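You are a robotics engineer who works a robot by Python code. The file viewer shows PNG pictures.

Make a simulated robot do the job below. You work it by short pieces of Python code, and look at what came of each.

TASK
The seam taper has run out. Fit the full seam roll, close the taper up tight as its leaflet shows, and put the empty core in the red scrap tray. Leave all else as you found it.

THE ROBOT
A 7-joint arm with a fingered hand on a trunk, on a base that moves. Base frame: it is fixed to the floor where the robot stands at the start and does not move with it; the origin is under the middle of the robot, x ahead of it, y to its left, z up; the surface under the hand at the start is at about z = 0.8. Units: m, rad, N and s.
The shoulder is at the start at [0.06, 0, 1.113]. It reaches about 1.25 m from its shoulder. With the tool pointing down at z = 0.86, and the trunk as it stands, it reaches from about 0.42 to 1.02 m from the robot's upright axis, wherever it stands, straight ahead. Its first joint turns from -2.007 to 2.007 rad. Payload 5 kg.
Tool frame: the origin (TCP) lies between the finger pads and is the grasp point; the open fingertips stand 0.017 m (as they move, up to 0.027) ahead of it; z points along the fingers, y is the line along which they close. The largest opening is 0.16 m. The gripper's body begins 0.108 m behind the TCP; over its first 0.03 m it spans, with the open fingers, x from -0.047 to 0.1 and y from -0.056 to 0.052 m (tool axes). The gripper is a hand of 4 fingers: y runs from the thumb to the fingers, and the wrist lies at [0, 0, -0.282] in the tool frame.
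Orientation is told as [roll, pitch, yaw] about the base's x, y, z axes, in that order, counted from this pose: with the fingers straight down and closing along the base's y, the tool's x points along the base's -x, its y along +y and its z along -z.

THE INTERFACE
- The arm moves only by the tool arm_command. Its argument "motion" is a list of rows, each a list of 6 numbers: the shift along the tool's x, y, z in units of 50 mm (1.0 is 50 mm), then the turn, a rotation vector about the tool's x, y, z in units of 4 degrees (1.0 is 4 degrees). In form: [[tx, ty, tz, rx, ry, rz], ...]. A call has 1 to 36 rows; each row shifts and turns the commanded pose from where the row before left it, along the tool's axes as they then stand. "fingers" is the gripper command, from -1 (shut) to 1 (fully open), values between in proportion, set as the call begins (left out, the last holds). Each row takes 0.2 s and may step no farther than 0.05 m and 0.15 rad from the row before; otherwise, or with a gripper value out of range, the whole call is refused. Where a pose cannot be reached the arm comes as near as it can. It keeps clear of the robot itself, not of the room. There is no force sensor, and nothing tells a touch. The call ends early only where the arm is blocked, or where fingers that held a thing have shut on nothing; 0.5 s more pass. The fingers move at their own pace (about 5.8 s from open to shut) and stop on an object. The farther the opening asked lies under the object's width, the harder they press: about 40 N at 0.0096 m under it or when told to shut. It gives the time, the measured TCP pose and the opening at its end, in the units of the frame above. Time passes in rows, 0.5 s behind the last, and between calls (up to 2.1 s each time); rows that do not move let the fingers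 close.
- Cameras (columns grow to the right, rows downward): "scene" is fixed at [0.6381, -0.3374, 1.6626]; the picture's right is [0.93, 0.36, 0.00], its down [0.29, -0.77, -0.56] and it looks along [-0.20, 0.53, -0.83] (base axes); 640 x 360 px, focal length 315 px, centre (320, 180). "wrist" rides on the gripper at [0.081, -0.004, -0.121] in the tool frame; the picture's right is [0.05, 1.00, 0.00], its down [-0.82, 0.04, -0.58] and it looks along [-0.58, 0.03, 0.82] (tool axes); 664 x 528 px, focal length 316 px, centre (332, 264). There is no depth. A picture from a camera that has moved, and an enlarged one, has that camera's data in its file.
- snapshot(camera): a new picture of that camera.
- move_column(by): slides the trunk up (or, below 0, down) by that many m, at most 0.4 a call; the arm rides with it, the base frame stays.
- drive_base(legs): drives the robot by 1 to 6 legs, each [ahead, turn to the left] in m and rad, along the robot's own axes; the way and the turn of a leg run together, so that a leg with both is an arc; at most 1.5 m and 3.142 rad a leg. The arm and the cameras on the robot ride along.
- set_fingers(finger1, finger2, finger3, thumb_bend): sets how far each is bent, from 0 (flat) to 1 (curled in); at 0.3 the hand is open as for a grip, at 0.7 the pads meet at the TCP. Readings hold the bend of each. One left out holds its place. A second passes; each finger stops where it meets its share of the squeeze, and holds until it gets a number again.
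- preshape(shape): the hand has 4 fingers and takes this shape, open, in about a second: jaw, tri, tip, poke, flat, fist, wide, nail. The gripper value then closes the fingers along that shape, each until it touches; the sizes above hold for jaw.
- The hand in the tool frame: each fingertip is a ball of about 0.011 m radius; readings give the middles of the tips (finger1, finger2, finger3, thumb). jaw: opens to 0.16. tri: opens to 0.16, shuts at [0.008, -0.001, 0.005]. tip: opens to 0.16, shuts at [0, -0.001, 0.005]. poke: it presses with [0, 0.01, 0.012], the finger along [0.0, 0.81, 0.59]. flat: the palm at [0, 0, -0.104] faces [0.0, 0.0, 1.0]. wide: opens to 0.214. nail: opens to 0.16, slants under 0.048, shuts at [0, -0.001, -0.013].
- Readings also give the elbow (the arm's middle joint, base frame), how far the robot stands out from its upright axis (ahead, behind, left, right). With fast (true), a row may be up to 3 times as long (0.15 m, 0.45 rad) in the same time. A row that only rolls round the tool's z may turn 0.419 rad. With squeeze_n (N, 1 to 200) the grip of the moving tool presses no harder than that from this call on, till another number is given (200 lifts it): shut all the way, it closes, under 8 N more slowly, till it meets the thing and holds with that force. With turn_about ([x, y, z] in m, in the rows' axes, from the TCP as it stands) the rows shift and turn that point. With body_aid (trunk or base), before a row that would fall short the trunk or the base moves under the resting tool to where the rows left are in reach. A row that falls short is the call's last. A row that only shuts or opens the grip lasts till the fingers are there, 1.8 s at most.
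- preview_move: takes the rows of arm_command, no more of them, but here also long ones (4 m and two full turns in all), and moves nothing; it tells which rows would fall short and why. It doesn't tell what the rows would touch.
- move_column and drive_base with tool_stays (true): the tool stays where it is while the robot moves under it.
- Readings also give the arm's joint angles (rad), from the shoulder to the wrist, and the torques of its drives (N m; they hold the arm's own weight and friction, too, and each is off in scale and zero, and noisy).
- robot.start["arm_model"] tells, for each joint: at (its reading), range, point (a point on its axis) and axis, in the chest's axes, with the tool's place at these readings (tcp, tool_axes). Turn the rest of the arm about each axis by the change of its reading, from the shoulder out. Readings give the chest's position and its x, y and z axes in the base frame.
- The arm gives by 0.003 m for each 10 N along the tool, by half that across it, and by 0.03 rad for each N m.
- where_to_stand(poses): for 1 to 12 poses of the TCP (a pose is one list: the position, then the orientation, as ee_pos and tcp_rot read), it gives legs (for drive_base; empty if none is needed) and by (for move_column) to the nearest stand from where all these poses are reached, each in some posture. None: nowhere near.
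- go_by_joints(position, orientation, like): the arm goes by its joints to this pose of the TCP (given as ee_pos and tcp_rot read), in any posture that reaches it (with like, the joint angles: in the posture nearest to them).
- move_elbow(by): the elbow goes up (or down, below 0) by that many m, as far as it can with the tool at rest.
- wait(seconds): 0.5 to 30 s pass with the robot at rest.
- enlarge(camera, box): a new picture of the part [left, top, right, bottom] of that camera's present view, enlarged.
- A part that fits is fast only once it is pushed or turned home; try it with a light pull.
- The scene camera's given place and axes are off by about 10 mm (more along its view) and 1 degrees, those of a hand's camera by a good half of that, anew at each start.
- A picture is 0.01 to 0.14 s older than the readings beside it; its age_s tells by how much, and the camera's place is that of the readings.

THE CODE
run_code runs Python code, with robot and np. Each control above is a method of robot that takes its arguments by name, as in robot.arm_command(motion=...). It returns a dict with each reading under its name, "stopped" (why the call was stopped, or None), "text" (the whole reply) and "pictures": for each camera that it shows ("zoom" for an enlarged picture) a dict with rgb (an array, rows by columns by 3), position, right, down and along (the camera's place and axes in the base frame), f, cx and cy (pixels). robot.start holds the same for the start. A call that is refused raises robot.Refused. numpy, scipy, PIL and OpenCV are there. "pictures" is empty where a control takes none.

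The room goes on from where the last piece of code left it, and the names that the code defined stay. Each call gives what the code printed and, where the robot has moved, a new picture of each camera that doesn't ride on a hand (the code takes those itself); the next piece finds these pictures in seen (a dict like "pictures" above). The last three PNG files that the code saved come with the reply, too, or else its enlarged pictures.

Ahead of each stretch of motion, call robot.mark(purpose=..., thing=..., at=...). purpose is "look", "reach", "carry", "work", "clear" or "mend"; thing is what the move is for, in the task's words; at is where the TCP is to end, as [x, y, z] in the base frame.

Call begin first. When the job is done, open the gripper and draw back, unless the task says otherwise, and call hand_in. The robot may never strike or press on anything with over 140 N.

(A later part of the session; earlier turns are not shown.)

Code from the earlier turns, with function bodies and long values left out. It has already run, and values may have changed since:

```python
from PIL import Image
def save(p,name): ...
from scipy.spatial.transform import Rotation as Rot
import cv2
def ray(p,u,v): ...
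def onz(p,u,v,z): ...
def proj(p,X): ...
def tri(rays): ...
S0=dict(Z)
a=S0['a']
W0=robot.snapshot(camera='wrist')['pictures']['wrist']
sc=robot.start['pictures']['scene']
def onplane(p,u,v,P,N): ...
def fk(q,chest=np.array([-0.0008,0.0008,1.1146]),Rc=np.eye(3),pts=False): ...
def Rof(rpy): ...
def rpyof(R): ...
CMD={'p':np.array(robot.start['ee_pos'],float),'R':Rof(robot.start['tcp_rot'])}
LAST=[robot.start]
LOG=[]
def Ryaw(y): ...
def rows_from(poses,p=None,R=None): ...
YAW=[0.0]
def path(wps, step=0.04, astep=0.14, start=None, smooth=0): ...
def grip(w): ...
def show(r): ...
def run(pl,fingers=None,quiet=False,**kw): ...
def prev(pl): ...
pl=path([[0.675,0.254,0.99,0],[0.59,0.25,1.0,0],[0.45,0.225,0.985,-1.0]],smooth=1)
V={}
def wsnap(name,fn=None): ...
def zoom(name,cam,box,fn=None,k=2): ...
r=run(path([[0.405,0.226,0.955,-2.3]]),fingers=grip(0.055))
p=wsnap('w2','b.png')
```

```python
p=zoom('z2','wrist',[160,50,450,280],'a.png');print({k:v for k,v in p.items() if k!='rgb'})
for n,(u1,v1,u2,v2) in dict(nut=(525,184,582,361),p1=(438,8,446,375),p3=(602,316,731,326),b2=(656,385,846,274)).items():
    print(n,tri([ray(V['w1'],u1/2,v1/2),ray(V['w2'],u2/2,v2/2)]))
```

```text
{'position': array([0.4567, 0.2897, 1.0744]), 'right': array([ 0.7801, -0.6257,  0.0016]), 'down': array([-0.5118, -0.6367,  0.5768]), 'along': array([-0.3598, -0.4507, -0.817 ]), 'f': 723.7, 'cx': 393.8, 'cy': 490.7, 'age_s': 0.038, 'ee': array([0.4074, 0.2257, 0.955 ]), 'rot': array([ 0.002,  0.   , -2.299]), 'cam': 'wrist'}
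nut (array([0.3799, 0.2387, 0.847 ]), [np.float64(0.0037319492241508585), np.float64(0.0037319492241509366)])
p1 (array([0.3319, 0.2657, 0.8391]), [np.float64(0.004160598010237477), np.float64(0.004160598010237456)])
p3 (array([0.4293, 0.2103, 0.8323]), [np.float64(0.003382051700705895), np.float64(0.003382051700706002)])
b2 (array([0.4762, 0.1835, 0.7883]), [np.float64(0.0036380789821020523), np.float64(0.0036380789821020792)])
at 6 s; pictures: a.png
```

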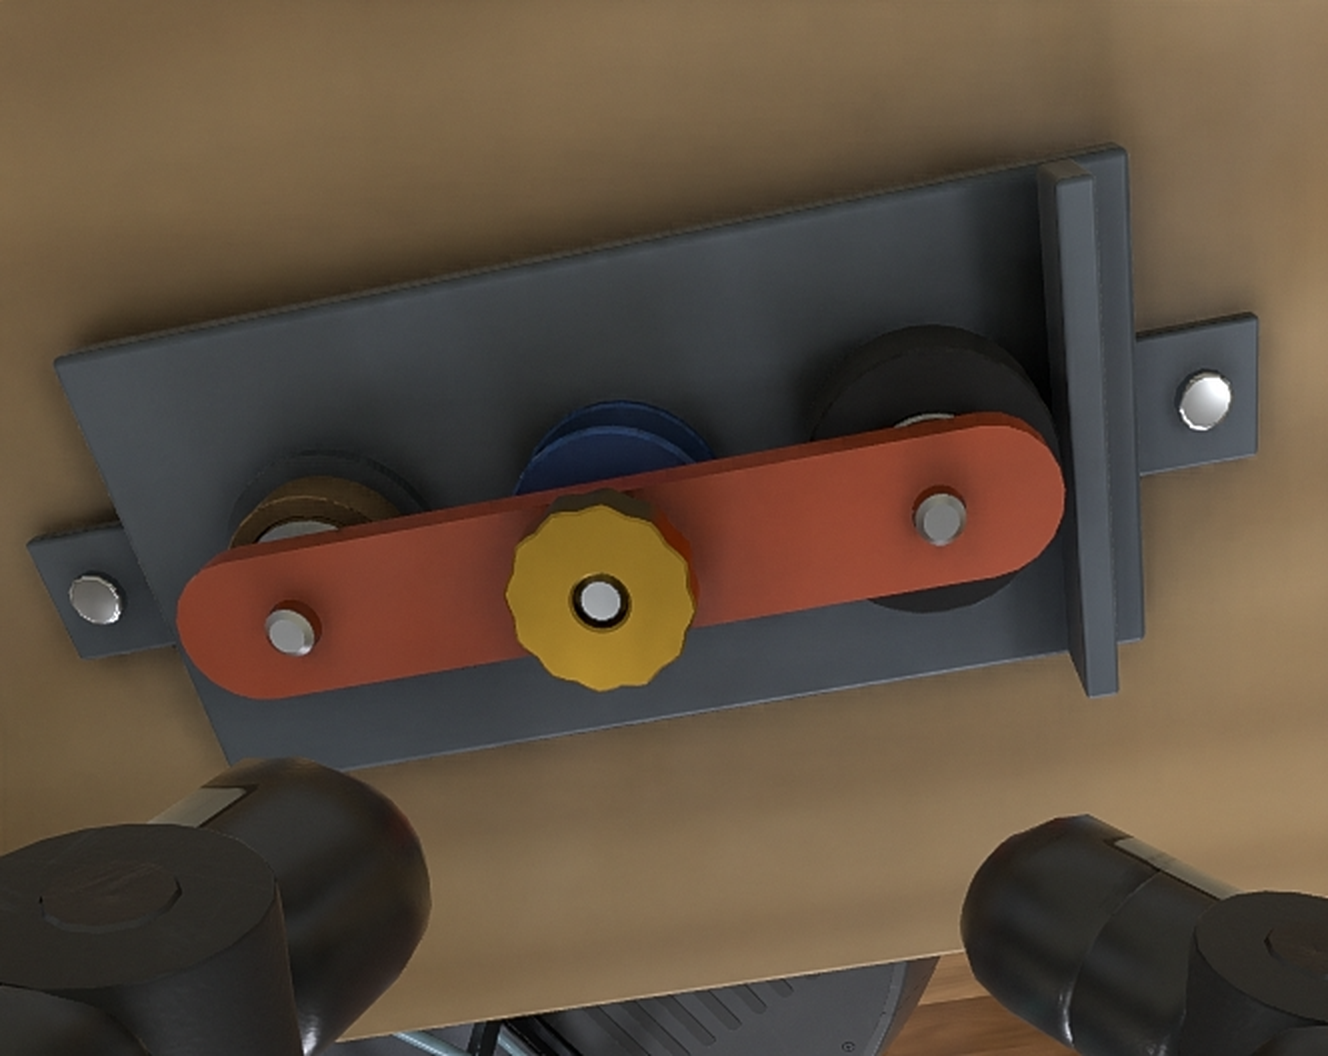

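```python
r=run(path([[0.389,0.231,0.912,-3.65]]))
p=wsnap('w3','a.png')
p=zoom('z3','wrist',[150,40,480,302],'b.png')
p=zoom('s3','scene',[260,110,367,200],'c.png')
```

```text
t 8.6 pos [0.3904, 0.2322, 0.9132] rot [0.001, -0.003, 2.634] err mm [1.4 1.2 1.2] erot [0.001 0.003 0.001] open 0.0565 stopped None
   q [-0.967, 0.257, -0.387, 2.44, 0.218, 0.475, 2.475] tq [-0.83, -16.05, -3.17, -7.47, -0.01, -0.27, 0.08]
   tips [[0.0301, 0.1243, -0.0147], [-0.0001, 0.0377, 0.0066], [-0.0294, 0.125, -0.0148], [-0.0002, -0.0411, 0.0036]] bend [0.02, 0.56, 0.02, 0.56]
at 9 s; pictures: scene, a.png, b.png, c.png
```

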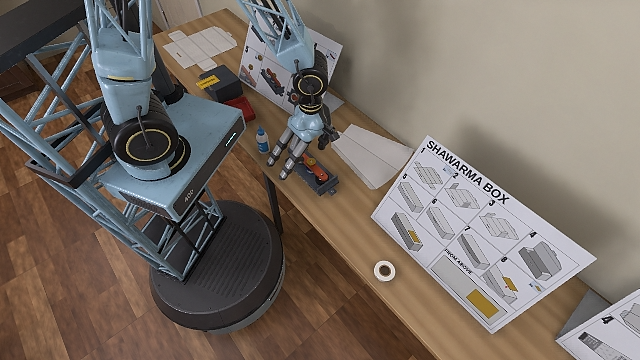

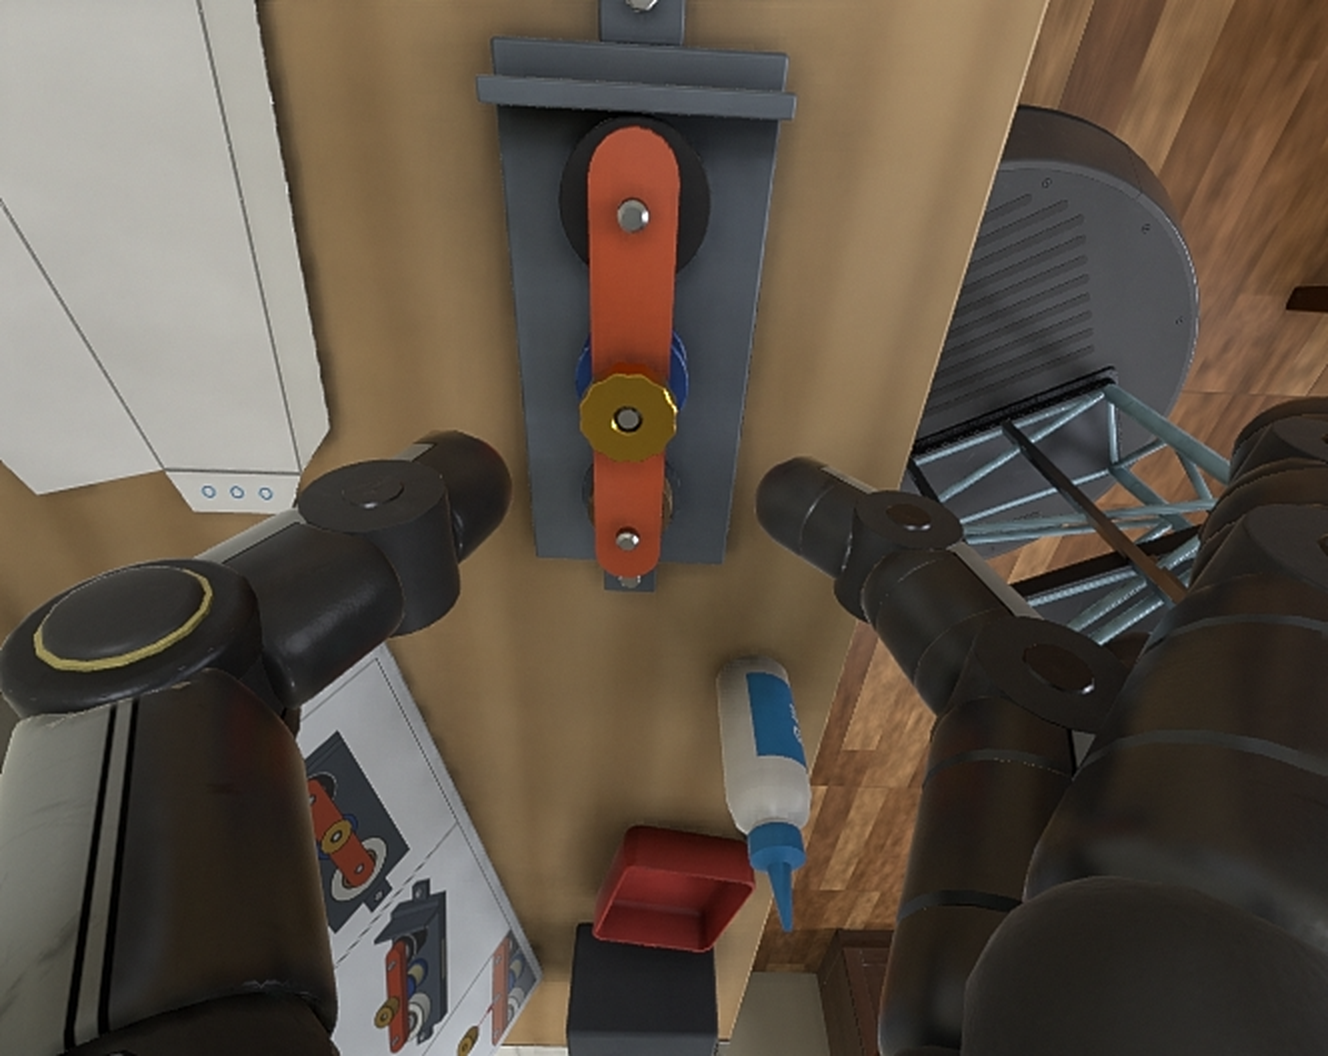

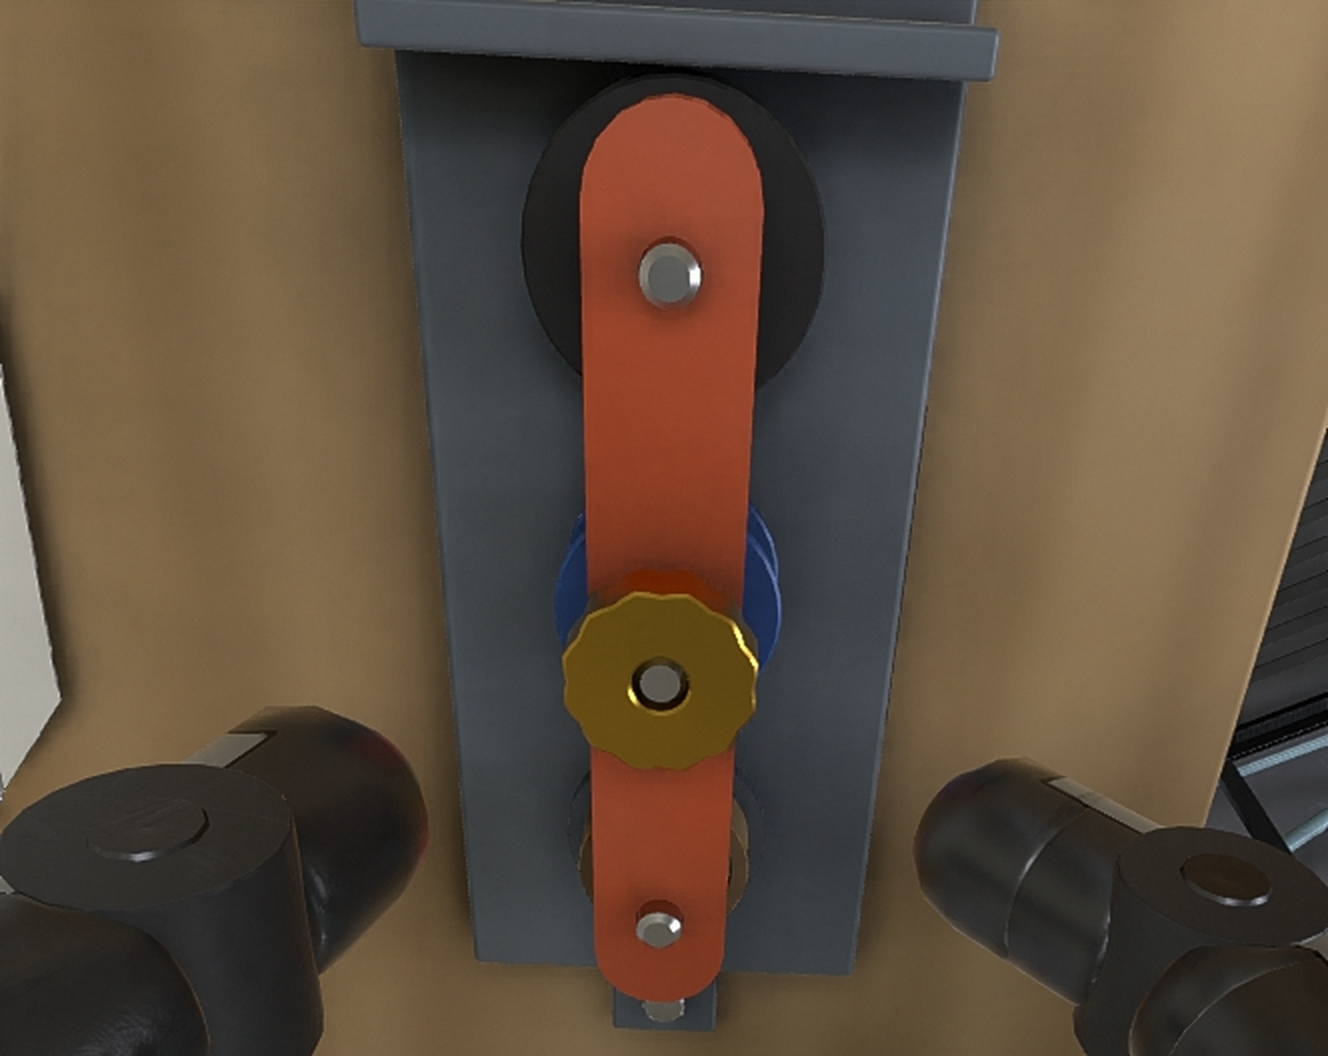

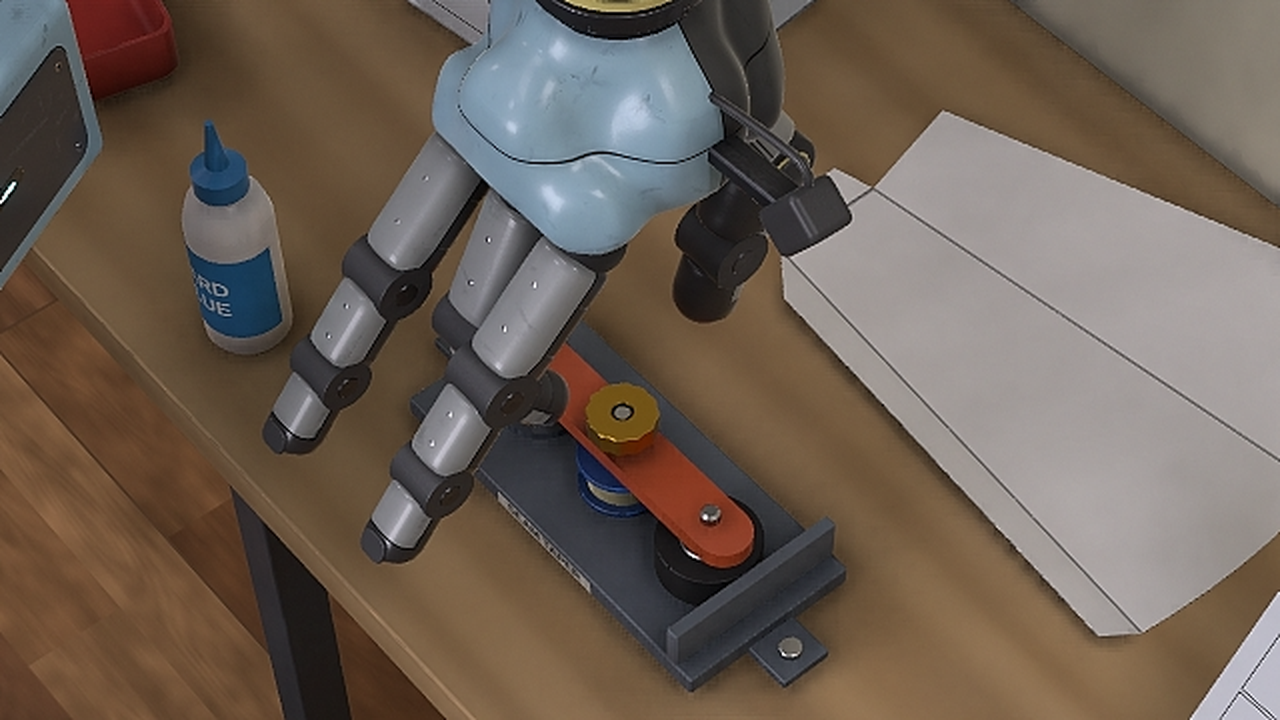

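```python
from scipy.optimize import least_squares
from scipy.ndimage import map_coordinates,gaussian_filter
W0['ee']=np.array(robot.start['ee_pos']);W0['rot']=np.array(robot.start['tcp_rot']);V['w0']=W0
for k in 'abc': V['s'+k]=S0[k];S0[k]['cam']='scene'
V['sc']=sc;sc['cam']='scene'
def camR(p):
    M=np.array([p['right'],p['down'],p['along']],float).T;u,_,vt=np.linalg.svd(M);return u@vt
for k in ['w0','w1','w2','w3']:
    p=V[k];R=Rof(p['rot']);print(k,R.T@(p['position']-p['ee']),Rot.from_matrix(R.T@camR(p)).as_rotvec())
def edge_refine(p,pts,c,rng=4,k=2):
    im=gaussian_filter(p['rgb'].astype(float),(0.8,0.8,0));out=[]
    for q in pts:
        q=np.array(q)/k;d=q-np.array(c)/k;d/=np.linalg.norm(d);s=np.arange(-rng,rng+.01,.1)
        xy=q[None]+s[:,None]*d-0.5
        val=np.stack([map_coordinates(im[...,j],[xy[:,1],xy[:,0]],order=3) for j in range(3)],1)
        g=np.linalg.norm(np.gradient(val,axis=0),axis=1);out.append(q+s[np.argmax(g)]*d)
    return np.array(out)
def ballfit(p,pts):
    D=np.c_[(pts[:,0]-p['cx'])/p['f'],(pts[:,1]-p['cy'])/p['f'],np.ones(len(pts))];D/=np.linalg.norm(D,axis=1)[:,None]
    w=np.linalg.lstsq(D,np.ones(len(D)),rcond=None)[0];ca=1/np.linalg.norm(w);return w*ca,np.sqrt(1-ca*ca),np.std(np.arccos(D@w*ca))*p['f']
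p=V['z3']
F2=edge_refine(p,[(915,850),(916,833),(920,818),(929,800),(940,787),(957,773),(918,870),(925,888),(934,902),(945,913)],(1000,850))
TH=edge_refine(p,[(427,820),(425,802),(420,785),(412,767),(400,750),(386,737),(370,727),(425,840),(420,858),(411,876),(400,890)],(320,820))
R=Rof(p['rot']);Ct=R.T@(p['position']-p['ee']);CR=R.T@camR(p)
for pts,rad in((F2,.011),(TH,.013)):
    d,s,e=ballfit(p,pts);print(d,s,e,'tool',Ct+CR@d*rad/s, 'at x=0', Ct+CR@d*(-Ct[0]/(CR@d)[0]))
```

```text
w0 [ 0.08   -0.0035 -0.1203] [-0.4882 -0.4648  1.4683]
w1 [ 0.081  -0.0051 -0.1204] [-0.4912 -0.4648  1.4665]
w2 [ 0.0806 -0.0056 -0.1194] [-0.4901 -0.4657  1.4664]
w3 [ 0.0803 -0.0036 -0.1204] [-0.4927 -0.4666  1.4676]
[ 0.2059 -0.0395  0.9778] 0.06534110485527538 0.3759513548368552 tool [-0.0076  0.0358  0.0176] at x=0 [0.     0.0324 0.0057]
[-0.3108 -0.0595  0.9486] 0.08083694288412736 0.4682074732398991 tool [-0.0026 -0.0492  0.0096] at x=0 [ 0.     -0.0478  0.0056]
at 9 s; pictures: none, as the robot has not moved
```

```python
r=robot.snapshot(camera='wrist');print(r['text']);print(r.keys());print({k:v for k,v in r['pictures']['wrist'].items() if k!='rgb'})
for k in ['w3','z3','w2','z2','w1','z1']:print(k,{k:v for k,v in V[k].items() if k!='rgb'})
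print(LAST[0]['text'])
```

```text
taken
dict_keys(['stopped', 'text', 'taken', 'pictures'])
{'position': array([0.4627, 0.1962, 1.0334]), 'right': array([-0.4408, -0.8976,  0.0019]), 'down': array([-0.7301,  0.3598,  0.5809]), 'along': array([-0.5221,  0.2547, -0.814 ]), 'f': 316.1, 'cx': 332.0, 'cy': 264.0, 'age_s': 0.038}
w3 {'position': array([0.4627, 0.1962, 1.0334]), 'right': array([-0.4408, -0.8976,  0.0019]), 'down': array([-0.7301,  0.3598,  0.5809]), 'along': array([-0.5221,  0.2547, -0.814 ]), 'f': 316.1, 'cx': 332.0, 'cy': 264.0, 'age_s': 0.038, 'ee': array([0.3904, 0.2322, 0.9132]), 'rot': array([ 0.001, -0.003,  2.634])}
z3 {'position': array([0.4627, 0.1962, 1.0334]), 'right': array([-0.4408, -0.8976,  0.0019]), 'down': array([-0.7301,  0.3598,  0.5809]), 'along': array([-0.5221,  0.2547, -0.814 ]), 'f': 636.0, 'cx': 366.2, 'cy': 451.1, 'age_s': 0.038, 'ee': array([0.3904, 0.2322, 0.9132]), 'rot': array([ 0.001, -0.003,  2.634]), 'cam': 'wrist'}
w2 {'position': array([0.4567, 0.2897, 1.0744]), 'right': array([ 0.7801, -0.6257,  0.0016]), 'down': array([-0.5118, -0.6367,  0.5768]), 'along': array([-0.3598, -0.4507, -0.817 ]), 'f': 316.1, 'cx': 332.0, 'cy': 264.0, 'age_s': 0.038, 'ee': array([0.4074, 0.2257, 0.955 ]), 'rot': array([ 0.002,  0.   , -2.299])}
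z2 {'position': array([0.4567, 0.2897, 1.0744]), 'right': array([ 0.7801, -0.6257,  0.0016]), 'down': array([-0.5118, -0.6367,  0.5768]), 'along': array([-0.3598, -0.4507, -0.817 ]), 'f': 723.7, 'cx': 393.8, 'cy': 490.7, 'age_s': 0.038, 'ee': array([0.4074, 0.2257, 0.955 ]), 'rot': array([ 0.002,  0.   , -2.299]), 'cam': 'wrist'}
w1 {'position': array([0.4025, 0.29  , 1.106 ]), 'right': array([ 0.8096,  0.5869, -0.0014]), 'down': array([ 0.4788, -0.6591,  0.5799]), 'along': array([ 0.3395, -0.4702, -0.8147]), 'f': 316.1, 'cx': 332.0, 'cy': 264.0, 'age_s': 0.037, 'ee': array([0.4509, 0.2243, 0.9859]), 'rot': array([-0.002, -0.004, -0.996])}
z1 {'position': array([0.4025, 0.29  , 1.106 ]), 'right': array([ 0.8096,  0.5869, -0.0014]), 'down': array([ 0.4788, -0.6591,  0.5799]), 'along': array([ 0.3395, -0.4702, -0.8147]), 'f': 789.0, 'cx': 454.3, 'cy': 659.0, 'age_s': 0.037, 'ee': array([0.4509, 0.2243, 0.9859]), 'rot': array([-0.002, -0.004, -0.996]), 'cam': 'wrist'}
time: 8.6
ee_pos: [0.3904, 0.2322, 0.9132]
tcp_rot: [0.001, -0.003, 2.634]
opening: 0.0565
shape: tip
bend: [0.02, 0.56, 0.02, 0.56]
fingertips: [[0.0301, 0.1243, -0.0147], [-0.0001, 0.0377, 0.0066], [-0.0294, 0.125, -0.0148], [-0.0002, -0.0411, 0.0036]]
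joint angles: [-0.967, 0.257, -0.387, 2.44, 0.218, 0.475, 2.475]
joint torques: [-0.83, -16.05, -3.17, -7.47, -0.01, -0.27, 0.08]
elbow: [0.168, 0.1251, 1.5844]
joints allow a turn about the tool's z of: [1.396, -6.283]
trunk travel left (down, up): [-0.468, 0.522]
robot x, y, heading: [-0.001, -0.0008, 0.002]
stands out: [0.491, 0.31, 0.35, 0.35]
chest position: [-0.0008, 0.0008, 1.1145]
chest axes: [[1.0, 0.0, -0.0001], [0.0, 1.0, -0.0001], [0.0001, 0.0001, 1.0]]
at 9 s; pictures: none, as the robot has not moved
```

```python
MT0=np.mean([Rof(V[k]['rot']).T@(V[k]['position']-V[k]['ee']) for k in ['w0','w1','w2','w3']],0)
MR0=Rot.from_matrix([Rof(V[k]['rot']).T@camR(V[k]) for k in ['w0','w1','w2','w3']]).mean().as_matrix()
def toolpose(p):
    R=Rot.from_matrix([Rof(p['rot']),camR(p)@MR0.T]).mean().as_matrix()
    return (p['ee']+(p['position']-camR(p)@MR0.T@MT0))/2,R
OBS={ # view:(station,{pt:(u,v) at 2x})
'z1':(1,dict(post=(561,460),p3=(755,791),p1=(346,20),b2=(890,961),wa=(640,1001),wb=(1052,813))),
'w1':(1,dict(roll=(745,745),shBL=(801,566),bl1=(890,428),bl2=(922,426))),
'w0':(0,dict(roll=(38,286),shBL=(360,76))),
'z2':(2,dict(post=(601,601),p1=(290,633),p3=(940,521),b1=(96,599),b2=(1205,401),c2=(55,360),c3=(1127,150),c4=(1144,638),wa=(1118,693),wb=(1092,176))),
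'w2':(2,dict(shBL=(1249,122),lf=(75,22))),
'z3':(3,dict(post=(660,683),p3=(669,277),p1=(658,931),c2=(476,960),c1=(853,974),wa=(998,31))),
'w3':(3,dict(c3=(493,38),c4=(788,56),bot=(786,929),bl3=(38,494),bl4=(163,470),lf=(382,643),wb=(477,75))),
'sa':(-1,dict(post=(631,259),p1=(506,160),p3=(763,407),b1=(402,141),b2=(884,609),c1=(313,240),c2=(541,94),c3=(967,494),c4=(734,662),wa=(712,597),wb=(950,428))),
'sb':(-1,dict(roll=(639,355))),
's3':(-1,dict(bl1=(1098,635),bl2=(1141,632),bl3=(944,111),bl4=(875,188),bot=(209,123))),
'sc':(-1,dict(shBL=(742,434),lf=(624,255))),
}
BALLS=[('z3',F2,np.array([0,0.0377,0.0062]),.011),('z3',TH,np.array([0,-0.0411,0.0039]),.013)]
def fit(OBS,verbose=True):
    st={}
    for v,(s,_) in OBS.items():
        if s>=0 and s not in st: st[s]=toolpose(V[v])
    S=sorted(st);names=sorted({n for v in OBS for n in OBS[v][1]})
    X0=[tri([ray(V[v],*np.array(OBS[v][1][n])/2) for v in OBS if n in OBS[v][1]])[0] for n in names]
    def cams(x):
        MT=MT0+x[:3];MR=Rot.from_rotvec(x[3:6]).as_matrix()@MR0
        C={-1:(sc['position']+x[6:9],Rot.from_rotvec(x[9:12]).as_matrix()@camR(sc))};T={}
        for i,s in enumerate(S):
            e=x[16+6*i:22+6*i];P=st[s][0]+e[:3];R=Rot.from_rotvec(e[3:]).as_matrix()@st[s][1]
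            C[s]=(P+R@MT,R@MR);T[s]=(P,R)
        return MT,MR,C,T
    def res(x,det=False):
        MT,MR,C,T=cams(x);X=dict(zip(names,x[16+6*len(S):].reshape(-1,3)));out=[];D={}
        for v,(s,ob) in OBS.items():
            p=V[v];fs,k1=(x[12],x[14]) if s>=0 else (x[13],x[15])
            for n,uv in ob.items():
                d=C[s][1].T@(X[n]-C[s][0]);m=d[:2]/d[2];m=m*(1+fs+k1*(m@m))
                e=2*(m*p['f']+[p['cx'],p['cy']])-uv;D[v,n]=e
                out+=list(e/(1.0 if n in('post','p1','p3','b1','b2') else 2.0))
        for v,pts,c,rad in BALLS:
            p=V[v];m=(pts-[p['cx'],p['cy']])/p['f'];m=m/(1+x[12]+x[14]*(m*m).sum(1))[:,None];Dd=np.c_[m,np.ones(len(m))];Dd/=np.linalg.norm(Dd,axis=1)[:,None]
            e=np.linalg.norm(np.cross(Dd@MR.T,c-MT),axis=1)-rad;D[v,rad]=e*1000;out+=list(e/0.002)
        out+=list(x[:3]/.005)+list(x[3:6]/.01)+list(x[6:9]/.012)+list(x[9:12]/.017)+list(x[12:16]/INTR)
        for i in range(len(S)): e=x[16+6*i:22+6*i];out+=list(e[:3]/.0004)+list(e[3:]/.0015)
        out+=[(X['p1'][2]-X['p3'][2])/.0002,(X['b1'][2]-X['b2'][2])/.0002,(X['wa'][2]-X['wb'][2])/.0003]+[(X['c1'][2]-X[k][2])/.0003 for k in('c2','c3','c4')]
        out+=[(X['bl1'][2]-X[k][2])/.001 for k in('bl2','bl3','bl4','shBL','lf')]
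        return (X,D) if det else np.array(out)
    x0=np.r_[np.zeros(16+6*len(S)),np.ravel(X0)]
    so=least_squares(res,x0,x_scale=1e-3,loss='soft_l1',f_scale=2);x=so.x;sd=np.sqrt(np.diag(np.linalg.inv(so.jac.T@so.jac)))
    X,D=res(x,True)
    print('cost',so.cost,'n',len(so.fun)-len(x));print('wrist',x[:6],sd[:6]);print('scene',x[6:12],sd[6:12]);print('intr',x[12:16],sd[12:16])
    if verbose:
        print(x[16:16+6*len(S)].reshape(-1,6))
        for n,s in zip(names,sd[16+6*len(S):].reshape(-1,3)):print(n,X[n],s)
        print({k:np.round(e,1) for k,e in D.items() if np.abs(e).max()>1.8 or not isinstance(k[1],str)})
    else: print(X['post'],X['p1'],X['p3'],X['bl1'])
    return x,cams(x),X
INTR=np.array([1e-5]*4);fx,CAL,PT=fit(OBS)
INTR=np.array([.02,.02,.05,.05]);_=fit(OBS,False)
```

```text
cost 21.62604321036543 n 87
wrist [-0.0033  0.0066  0.003   0.0044  0.0047 -0.0063] [0.0007 0.0006 0.0014 0.0023 0.0025 0.0044]
scene [-0.0158  0.0136 -0.0164  0.0052 -0.0123  0.0041] [0.004  0.0044 0.0041 0.0045 0.0033 0.0046]
intr [-0.  0. -0.  0.] [0. 0. 0. 0.]
[[ 0.     -0.     -0.      0.      0.      0.0002]
 [ 0.      0.     -0.     -0.     -0.0005 -0.0013]
 [ 0.0001  0.      0.0004  0.0002  0.0006  0.0005]
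 [-0.0001 -0.     -0.0004 -0.0003 -0.0006  0.0006]]
b1 [0.2968 0.2876 0.8078] [0.0007 0.0008 0.0017]
b2 [0.4781 0.1896 0.8078] [0.0004 0.0005 0.0017]
bl1 [0.5896 0.2414 0.8037] [0.0009 0.0011 0.0019]
bl2 [0.6044 0.2506 0.8029] [0.001  0.0012 0.002 ]
bl3 [0.4442 0.4928 0.8038] [0.0013 0.0022 0.0021]
bl4 [0.4296 0.4356 0.8037] [0.0011 0.0018 0.0021]
bot [0.2031 0.2642 0.9223] [0.0016 0.0014 0.0018]
c1 [0.2883 0.2449 0.8091] [0.0009 0.0008 0.0017]
c2 [0.3273 0.3178 0.8091] [0.0007 0.0008 0.0018]
c3 [0.4868 0.2313 0.8091] [0.0004 0.0004 0.0017]
c4 [0.4477 0.1592 0.8091] [0.0005 0.0006 0.0017]
lf [0.3154 0.4185 0.8039] [0.0013 0.0014 0.0021]
p1 [0.3407 0.2637 0.8464] [0.0005 0.0005 0.0016]
p3 [0.4345 0.213  0.8463] [0.0003 0.0003 0.0016]
post [0.3874 0.2383 0.8559] [0.0004 0.0003 0.0016]
roll [0.6962 0.0001 0.8119] [0.0013 0.0017 0.002 ]
shBL [0.6165 0.1457 0.8037] [0.0008 0.0009 0.0019]
wa [0.4399 0.1631 0.8303] [0.0005 0.0005 0.0017]
wb [0.4792 0.2356 0.8303] [0.0004 0.0004 0.0017]
{('w1', 'bl2'): array([0.3, 2. ]), ('z2', 'wb'): array([ 2. , -0.1]), ('w2', 'lf'): array([-1.8,  2.1]), ('w3', 'lf'): array([-2.1, -6.4]), ('z3', 0.011): array([-0.4, -0.5, -0.6, -0.6, -0.6, -0.6, -0.7, -0.5, -0.8, -0.9]), ('z3', 0.013): array([-0.2, -0.3, -0.2, -0.1,  0. , -0. , -0.1, -0.2, -0.7, -0.8, -0.7])}
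cost 20.122905601896175 n 87
wrist [-0.0038  0.0064  0.0039  0.0037  0.0044 -0.0067] [0.001  0.0007 0.0018 0.0023 0.0029 0.0044]
scene [-0.0129  0.0045 -0.0045  0.0068 -0.0125  0.0043] [0.0049 0.0071 0.0086 0.0045 0.0034 0.0046]
intr [-0.0039  0.0166 -0.0014  0.0162] [0.0065 0.0111 0.0033 0.0398]
[0.3875 0.2384 0.8563] [0.3408 0.2637 0.8468] [0.4345 0.2131 0.8467] [0.5893 0.2416 0.8044]
at 9 s; pictures: none, as the robot has not moved
```

```python
MT,MR,CC,TT=CAL
def cor(p,station=None):
    q=dict(p)
    if p.get('cam')=='scene': P,R=CC[-1]
    elif station is not None: P,R=CC[station]
    else:
        tp,tR=toolpose(p);P,R=tp+tR@MT,tR@MR
    q.update(position=P,right=R[:,0],down=R[:,1],along=R[:,2]);return q
POST=PT['post'];P1=PT['p1'];P3=PT['p3'];t=(P3-P1)*[1,1,0];t/=np.linalg.norm(t);nrm=np.array([-t[1],t[0],0]);BYAW=np.arctan2(t[1],t[0]);print(BYAW)
def circ(c,z,r,n=48): a_=np.linspace(0,2*np.pi,n,endpoint=False);return np.c_[c[0]+r*np.cos(a_),c[1]+r*np.sin(a_),np.full(n,z)]
def overlay(p,curves,fn,k=2,crop=None):
    im=np.array(Image.fromarray(p['rgb']).resize((p['rgb'].shape[1]*k,p['rgb'].shape[0]*k),Image.LANCZOS))
    cols=[(0,255,0),(0,255,255),(255,0,255),(255,255,0),(255,255,255),(255,0,0)]
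    for i,c in enumerate(curves):
        for u,v in proj(p,np.atleast_2d(c))*k: cv2.circle(im,(int(round(u-.5)),int(round(v-.5))),1,cols[i%6],-1)
    if crop: im=im[crop[1]:crop[3],crop[0]:crop[2]]
    Image.fromarray(im).save(fn)
z1,z2,z3,sa=cor(V['z1'],1),cor(V['z2'],2),cor(V['z3'],3),cor(V['sa'])
def T2(*l): return tri([ray(p,u/2,v/2) for p,u,v in l])
print('nut top centre',T2((z1,561,459),(z2,601,601),(z3,660,685),(sa,631,258)))
def onaxis(p,u,v,c):
    X,e=tri([ray(p,u/2,v/2),(np.array(c),np.array([0,0,1.]))]);return X[2],e[0]*2
def oncyl(p,u,v,c,r):
    o,d=ray(p,u/2,v/2);oo=(o-c)[:2];dd=d[:2];s=np.roots([dd@dd,2*oo@dd,oo@oo-r*r]);return o+d*np.min(s.real)
def tn(X): return np.array([(X-POST)@t,(X-POST)@nrm,X[2]])
for u,v in[(563,670),(758,680),(672,593),(650,768)]:print('nut r',np.linalg.norm((onz(z3,u/2,v/2,.8565)-POST)[:2]))
print('nut top/bottom',oncyl(sa,625,302,POST,.0148),oncyl(sa,627,323,POST,.0148),oncyl(z3,672,593,POST,.0148),oncyl(z3,672,568,POST,.0148))
for z in(.840,.842,.844):
    print(z,[tn(onz(p,u/2,v/2,z)) for p,u,v in[(z3,584,400),(z3,755,400),(z3,672,95),(z3,660,1001),(z2,400,526),(z2,400,678),(sa,700,415),(sa,740,337)]])
print('bar thick',tn(onplane(sa,700/2,415/2,POST-.012*nrm,nrm)),tn(onplane(sa,700/2,432/2,POST-.012*nrm,nrm)))
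print('base bottom',onaxis(sa,734,679,PT['c4']),onaxis(sa,314,257,PT['c1']))
overlay(sa,[circ(POST,.8565,.015),circ(POST,.8445,.015),circ(P1,.826,.0165),circ(P1,.812,.0165),circ(P3,.8425,.004),circ(P1,.809,.02)],'a.png',4,[700,150,1900,1100])
```

```text
-0.4950529159221508
nut top centre (array([0.3874, 0.2384, 0.8562]), [np.float64(0.0001397822489186099), np.float64(0.00020239232763157272), np.float64(0.00016730278785923042), np.float64(9.815234217799894e-05)])
nut r 0.014501132065906796
nut r 0.01454911895491659
nut r 0.014381466874482964
nut r 0.014302169822593845
nut top/bottom [0.3915 0.2241 0.8565] [0.3919 0.2243 0.8474] [0.3996 0.23   0.8576] [0.3998 0.2304 0.8479]
0.84 [array([0.036 , 0.0122, 0.84  ]), array([ 0.0371, -0.0122,  0.84  ]), array([0.0735, 0.0003, 0.84  ]), array([-0.0747, -0.0001,  0.84  ]), array([-0.0318,  0.0121,  0.84  ]), array([-0.0402, -0.0128,  0.84  ]), array([ 0.0417, -0.0113,  0.84  ]), array([0.0292, 0.0132, 0.84  ])]
0.842 [array([0.0365, 0.012 , 0.842 ]), array([ 0.0376, -0.0122,  0.842 ]), array([0.0736, 0.0002, 0.842 ]), array([-0.073 , -0.0002,  0.842 ]), array([-0.0312,  0.0127,  0.842 ]), array([-0.0395, -0.012 ,  0.842 ]), array([ 0.0427, -0.0122,  0.842 ]), array([0.0303, 0.0122, 0.842 ])]
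0.844 [array([0.037 , 0.0118, 0.844 ]), array([ 0.0381, -0.0121,  0.844 ]), array([0.0736, 0.0001, 0.844 ]), array([-0.0713, -0.0003,  0.844 ]), array([-0.0305,  0.0132,  0.844 ]), array([-0.0388, -0.0113,  0.844 ]), array([ 0.0438, -0.0131,  0.844 ]), array([0.0314, 0.0112, 0.844 ])]
bar thick [ 0.0425 -0.012   0.8416] [ 0.0426 -0.012   0.8339]
base bottom (np.float64(0.8007816076804997), np.float64(5.1385364012504286e-05)) (np.float64(0.8013279532754876), np.float64(5.920749557223638e-05))
at 9 s; pictures: a.png
```

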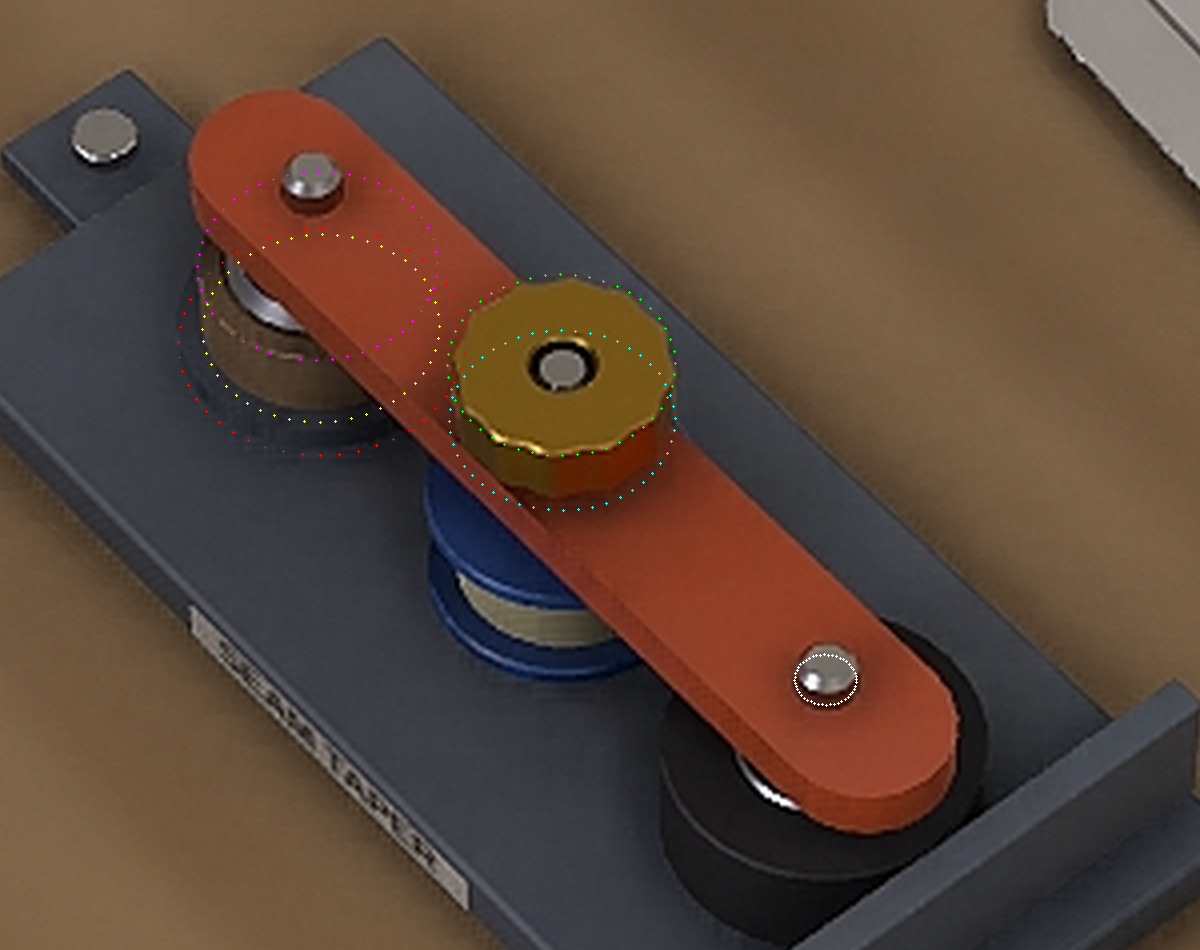

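```python
vs=[(530,337),(582,341),(633,378),(665,432),(667,496),(640,550),(594,574),(537,571),(490,533),(460,480),(457,418),(484,366)]
ang=[np.arctan2(*(onz(z1,u/2,v/2,.8562)-POST)[1::-1]) for u,v in vs];ph=np.angle(np.mean(np.exp(12j*np.array(ang))))/12
print('vertex phase',ph,[round(ph+np.pi/12+k*np.pi/6,3) for k in range(-10,-5)])
for s,(c,r_) in zip((1,2,3),LOG):print(s,(TT[s][0]-c['p'])*1000,Rot.from_matrix(TT[s][1]@c['R'].T).as_rotvec())
OFF=TT[3][0]-CMD['p']
cands=np.array([ph+np.pi/12+k*np.pi/6 for k in range(-10,-5)]);Y0=cands[cands>-4.12].min();print(Y0,OFF)
tgt=np.array([POST[0],POST[1],0.8602])
robot.mark(purpose='reach',thing='thumb nut of the seam taper',at=tgt.tolist())
r=run(path([np.r_[tgt-OFF+[0,0,.015],Y0],np.r_[tgt-OFF,Y0]],step=.012),fingers=grip(0.042))
p=zoom('z4','wrist',[205,140,425,315],'a.png')
p=zoom('s4','scene',[260,130,367,190],'b.png')
```

```text
vertex phase -0.23029491059621843 [np.float64(-5.204), np.float64(-4.681), np.float64(-4.157), np.float64(-3.634), np.float64(-3.11)]
1 [ 0.5396 -0.6174  1.031 ] [-0.0043 -0.0012  0.0031]
2 [2.0857 0.1672 0.0606] [-0.0009 -0.0006  0.0019]
3 [0.9232 0.834  1.0626] [0.0003 0.0036 0.0011]
-3.633686951985161 [0.0009 0.0008 0.0011]
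t 10.0 pos [0.3873, 0.2378, 0.8593] rot [0.005, -0.002, 2.653] err mm [0.8 0.3 0.2] erot [-0.003  0.004  0.004] open 0.0412 stopped None
   q [-0.895, 0.379, -0.295, 2.452, 0.326, 0.347, 2.372] tq [-0.28, -17.97, -2.57, -5.53, 0.13, -0.5, 0.09]
   tips [[0.0301, 0.1243, -0.0147], [0.0003, 0.0315, 0.0075], [-0.0292, 0.1228, -0.0135], [0.0003, -0.0335, 0.0042]] bend [0.02, 0.59, 0.02, 0.6]
at 10 s; pictures: scene, a.png, b.png
```

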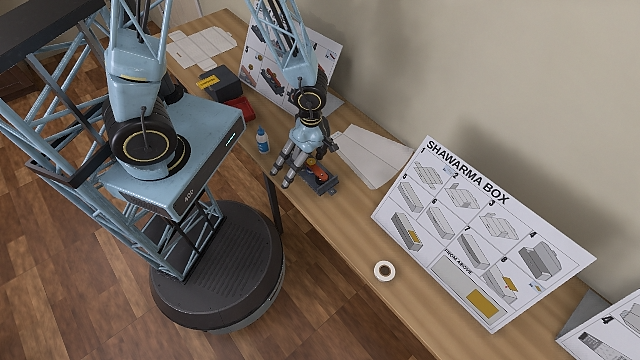

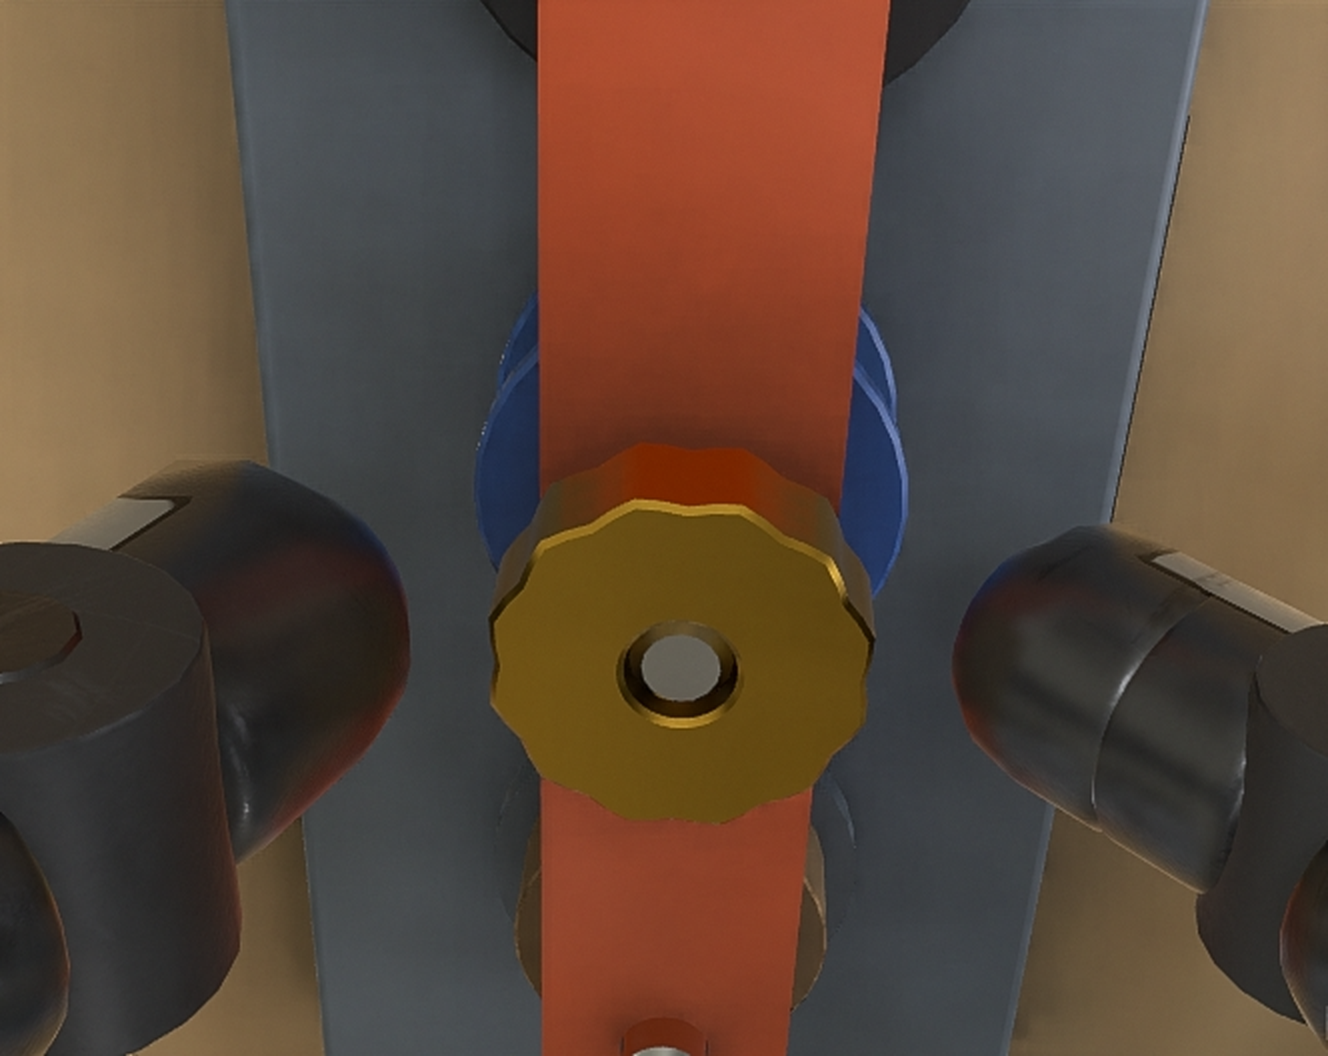

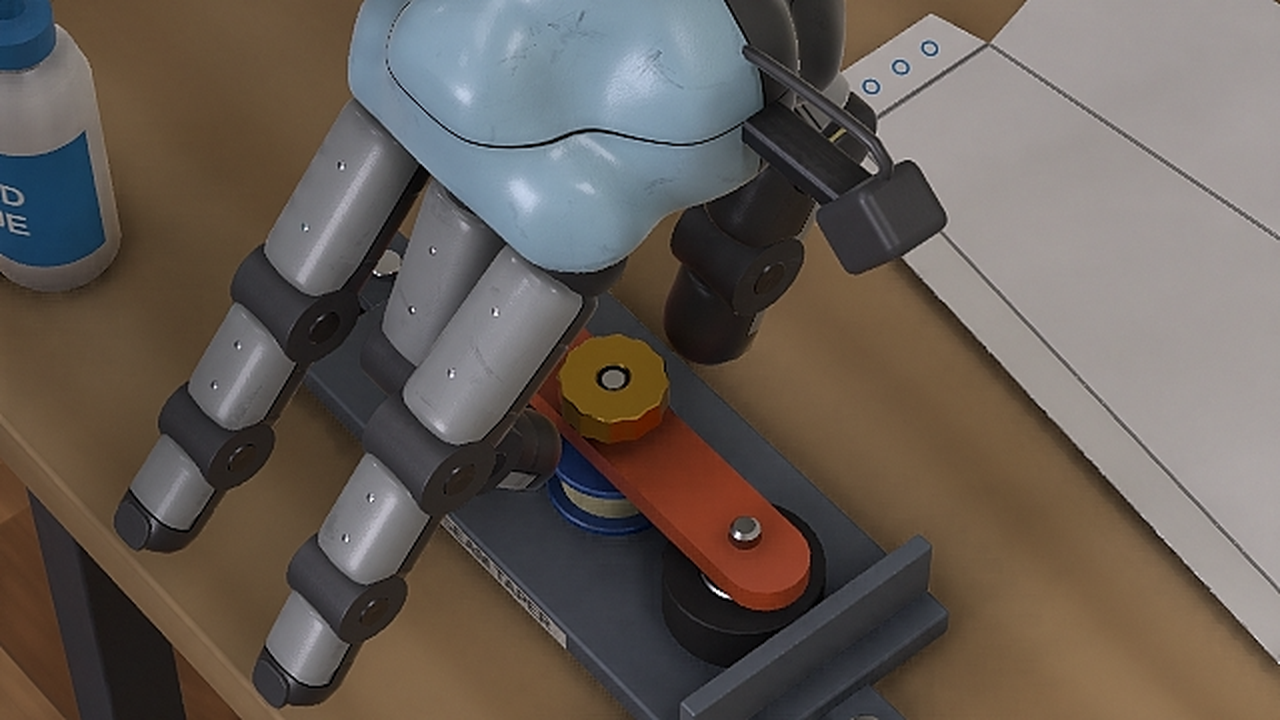

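```python
def toolray(p,u,v):
    d=MR@np.array([(u/2-p['cx'])/p['f'],(v/2-p['cy'])/p['f'],1]);return MT,d/np.linalg.norm(d)
def tool_on(p,u,v,z):
    o,d=toolray(p,u,v);return o+d*(z-o[2])/d[2]
tp,tR=toolpose(V['z4']);print(tp,'nut in tool',tool_on(V['z4'],680,673,tp[2]-.8565),tR.T@(POST-tp))
print(LAST[0]['chest position'])
def here(): return np.r_[CMD['p'],YAW[0]]
robot.mark(purpose='work',thing='thumb nut: unscrew',at=tgt.tolist())
r=run([here()],fingers=-1,squeeze_n=30)
p=zoom('z5','wrist',[205,140,425,315],'a.png')
```

```text
[0.3874 0.2376 0.8595] nut in tool [-0.0001 -0.0004  0.003 ] [-0.0004 -0.0007  0.0035]
[-0.001, 0.0008, 1.1145]
t 12.2 pos [0.3877, 0.2385, 0.8593] rot [0.008, -0.004, 2.653] err mm [1.2 1.  0.2] erot [-0.005  0.007  0.004] open 0.0257 stopped None
   q [-0.895, 0.38, -0.297, 2.452, 0.325, 0.349, 2.372] tq [-0.91, -19.82, -2.45, -7.28, 0.17, -0.42, 0.16]
   tips [[0.0301, 0.0974, 0.0034], [-0.0001, 0.0216, 0.0065], [-0.0294, 0.0978, 0.0031], [0.0001, -0.024, 0.0029]] bend [0.25, 0.65, 0.24, 0.63]
at 12 s; pictures: scene, a.png
```

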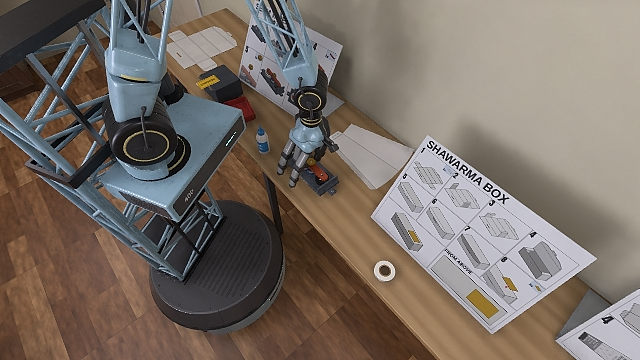

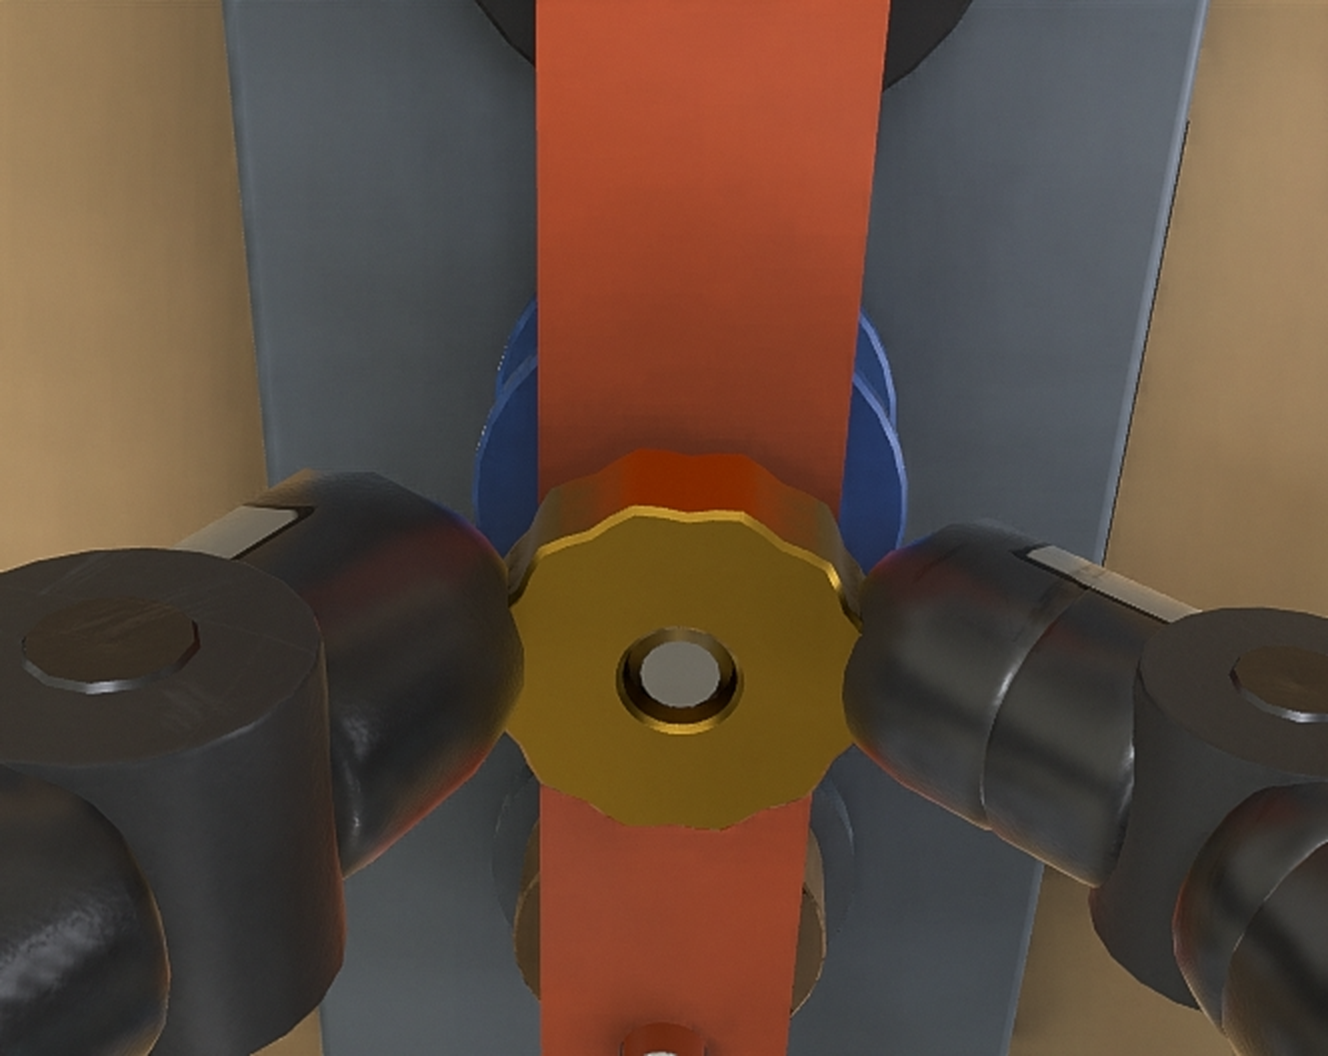

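```python
NUT0=here().copy()
r=run(path([here()+[0,0,0.0008,1.31]],astep=.14))
p=zoom('z6','wrist',[205,140,425,315],'a.png')
p=zoom('s6','scene',[260,130,367,190],'b.png')
```

```text
t 14.7 pos [0.3819, 0.2329, 0.8598] rot [0.002, -0.013, -2.32] err mm [-4.6 -4.6 -0.1] erot [-0.011  0.007  0.004] open 0.0231 stopped None
   q [-0.614, 0.36, 0.016, 2.463, -0.028, 0.332, 1.405] tq [-2.62, -22.35, 2.58, -16.79, 0.47, -7.82, 0.28]
   tips [[0.03, 0.0951, 0.0032], [0.0011, 0.02, 0.0051], [-0.0302, 0.0946, 0.0037], [-0.0004, -0.022, 0.0029]] bend [0.27, 0.66, 0.27, 0.64]
at 15 s; pictures: scene, a.png, b.png
```

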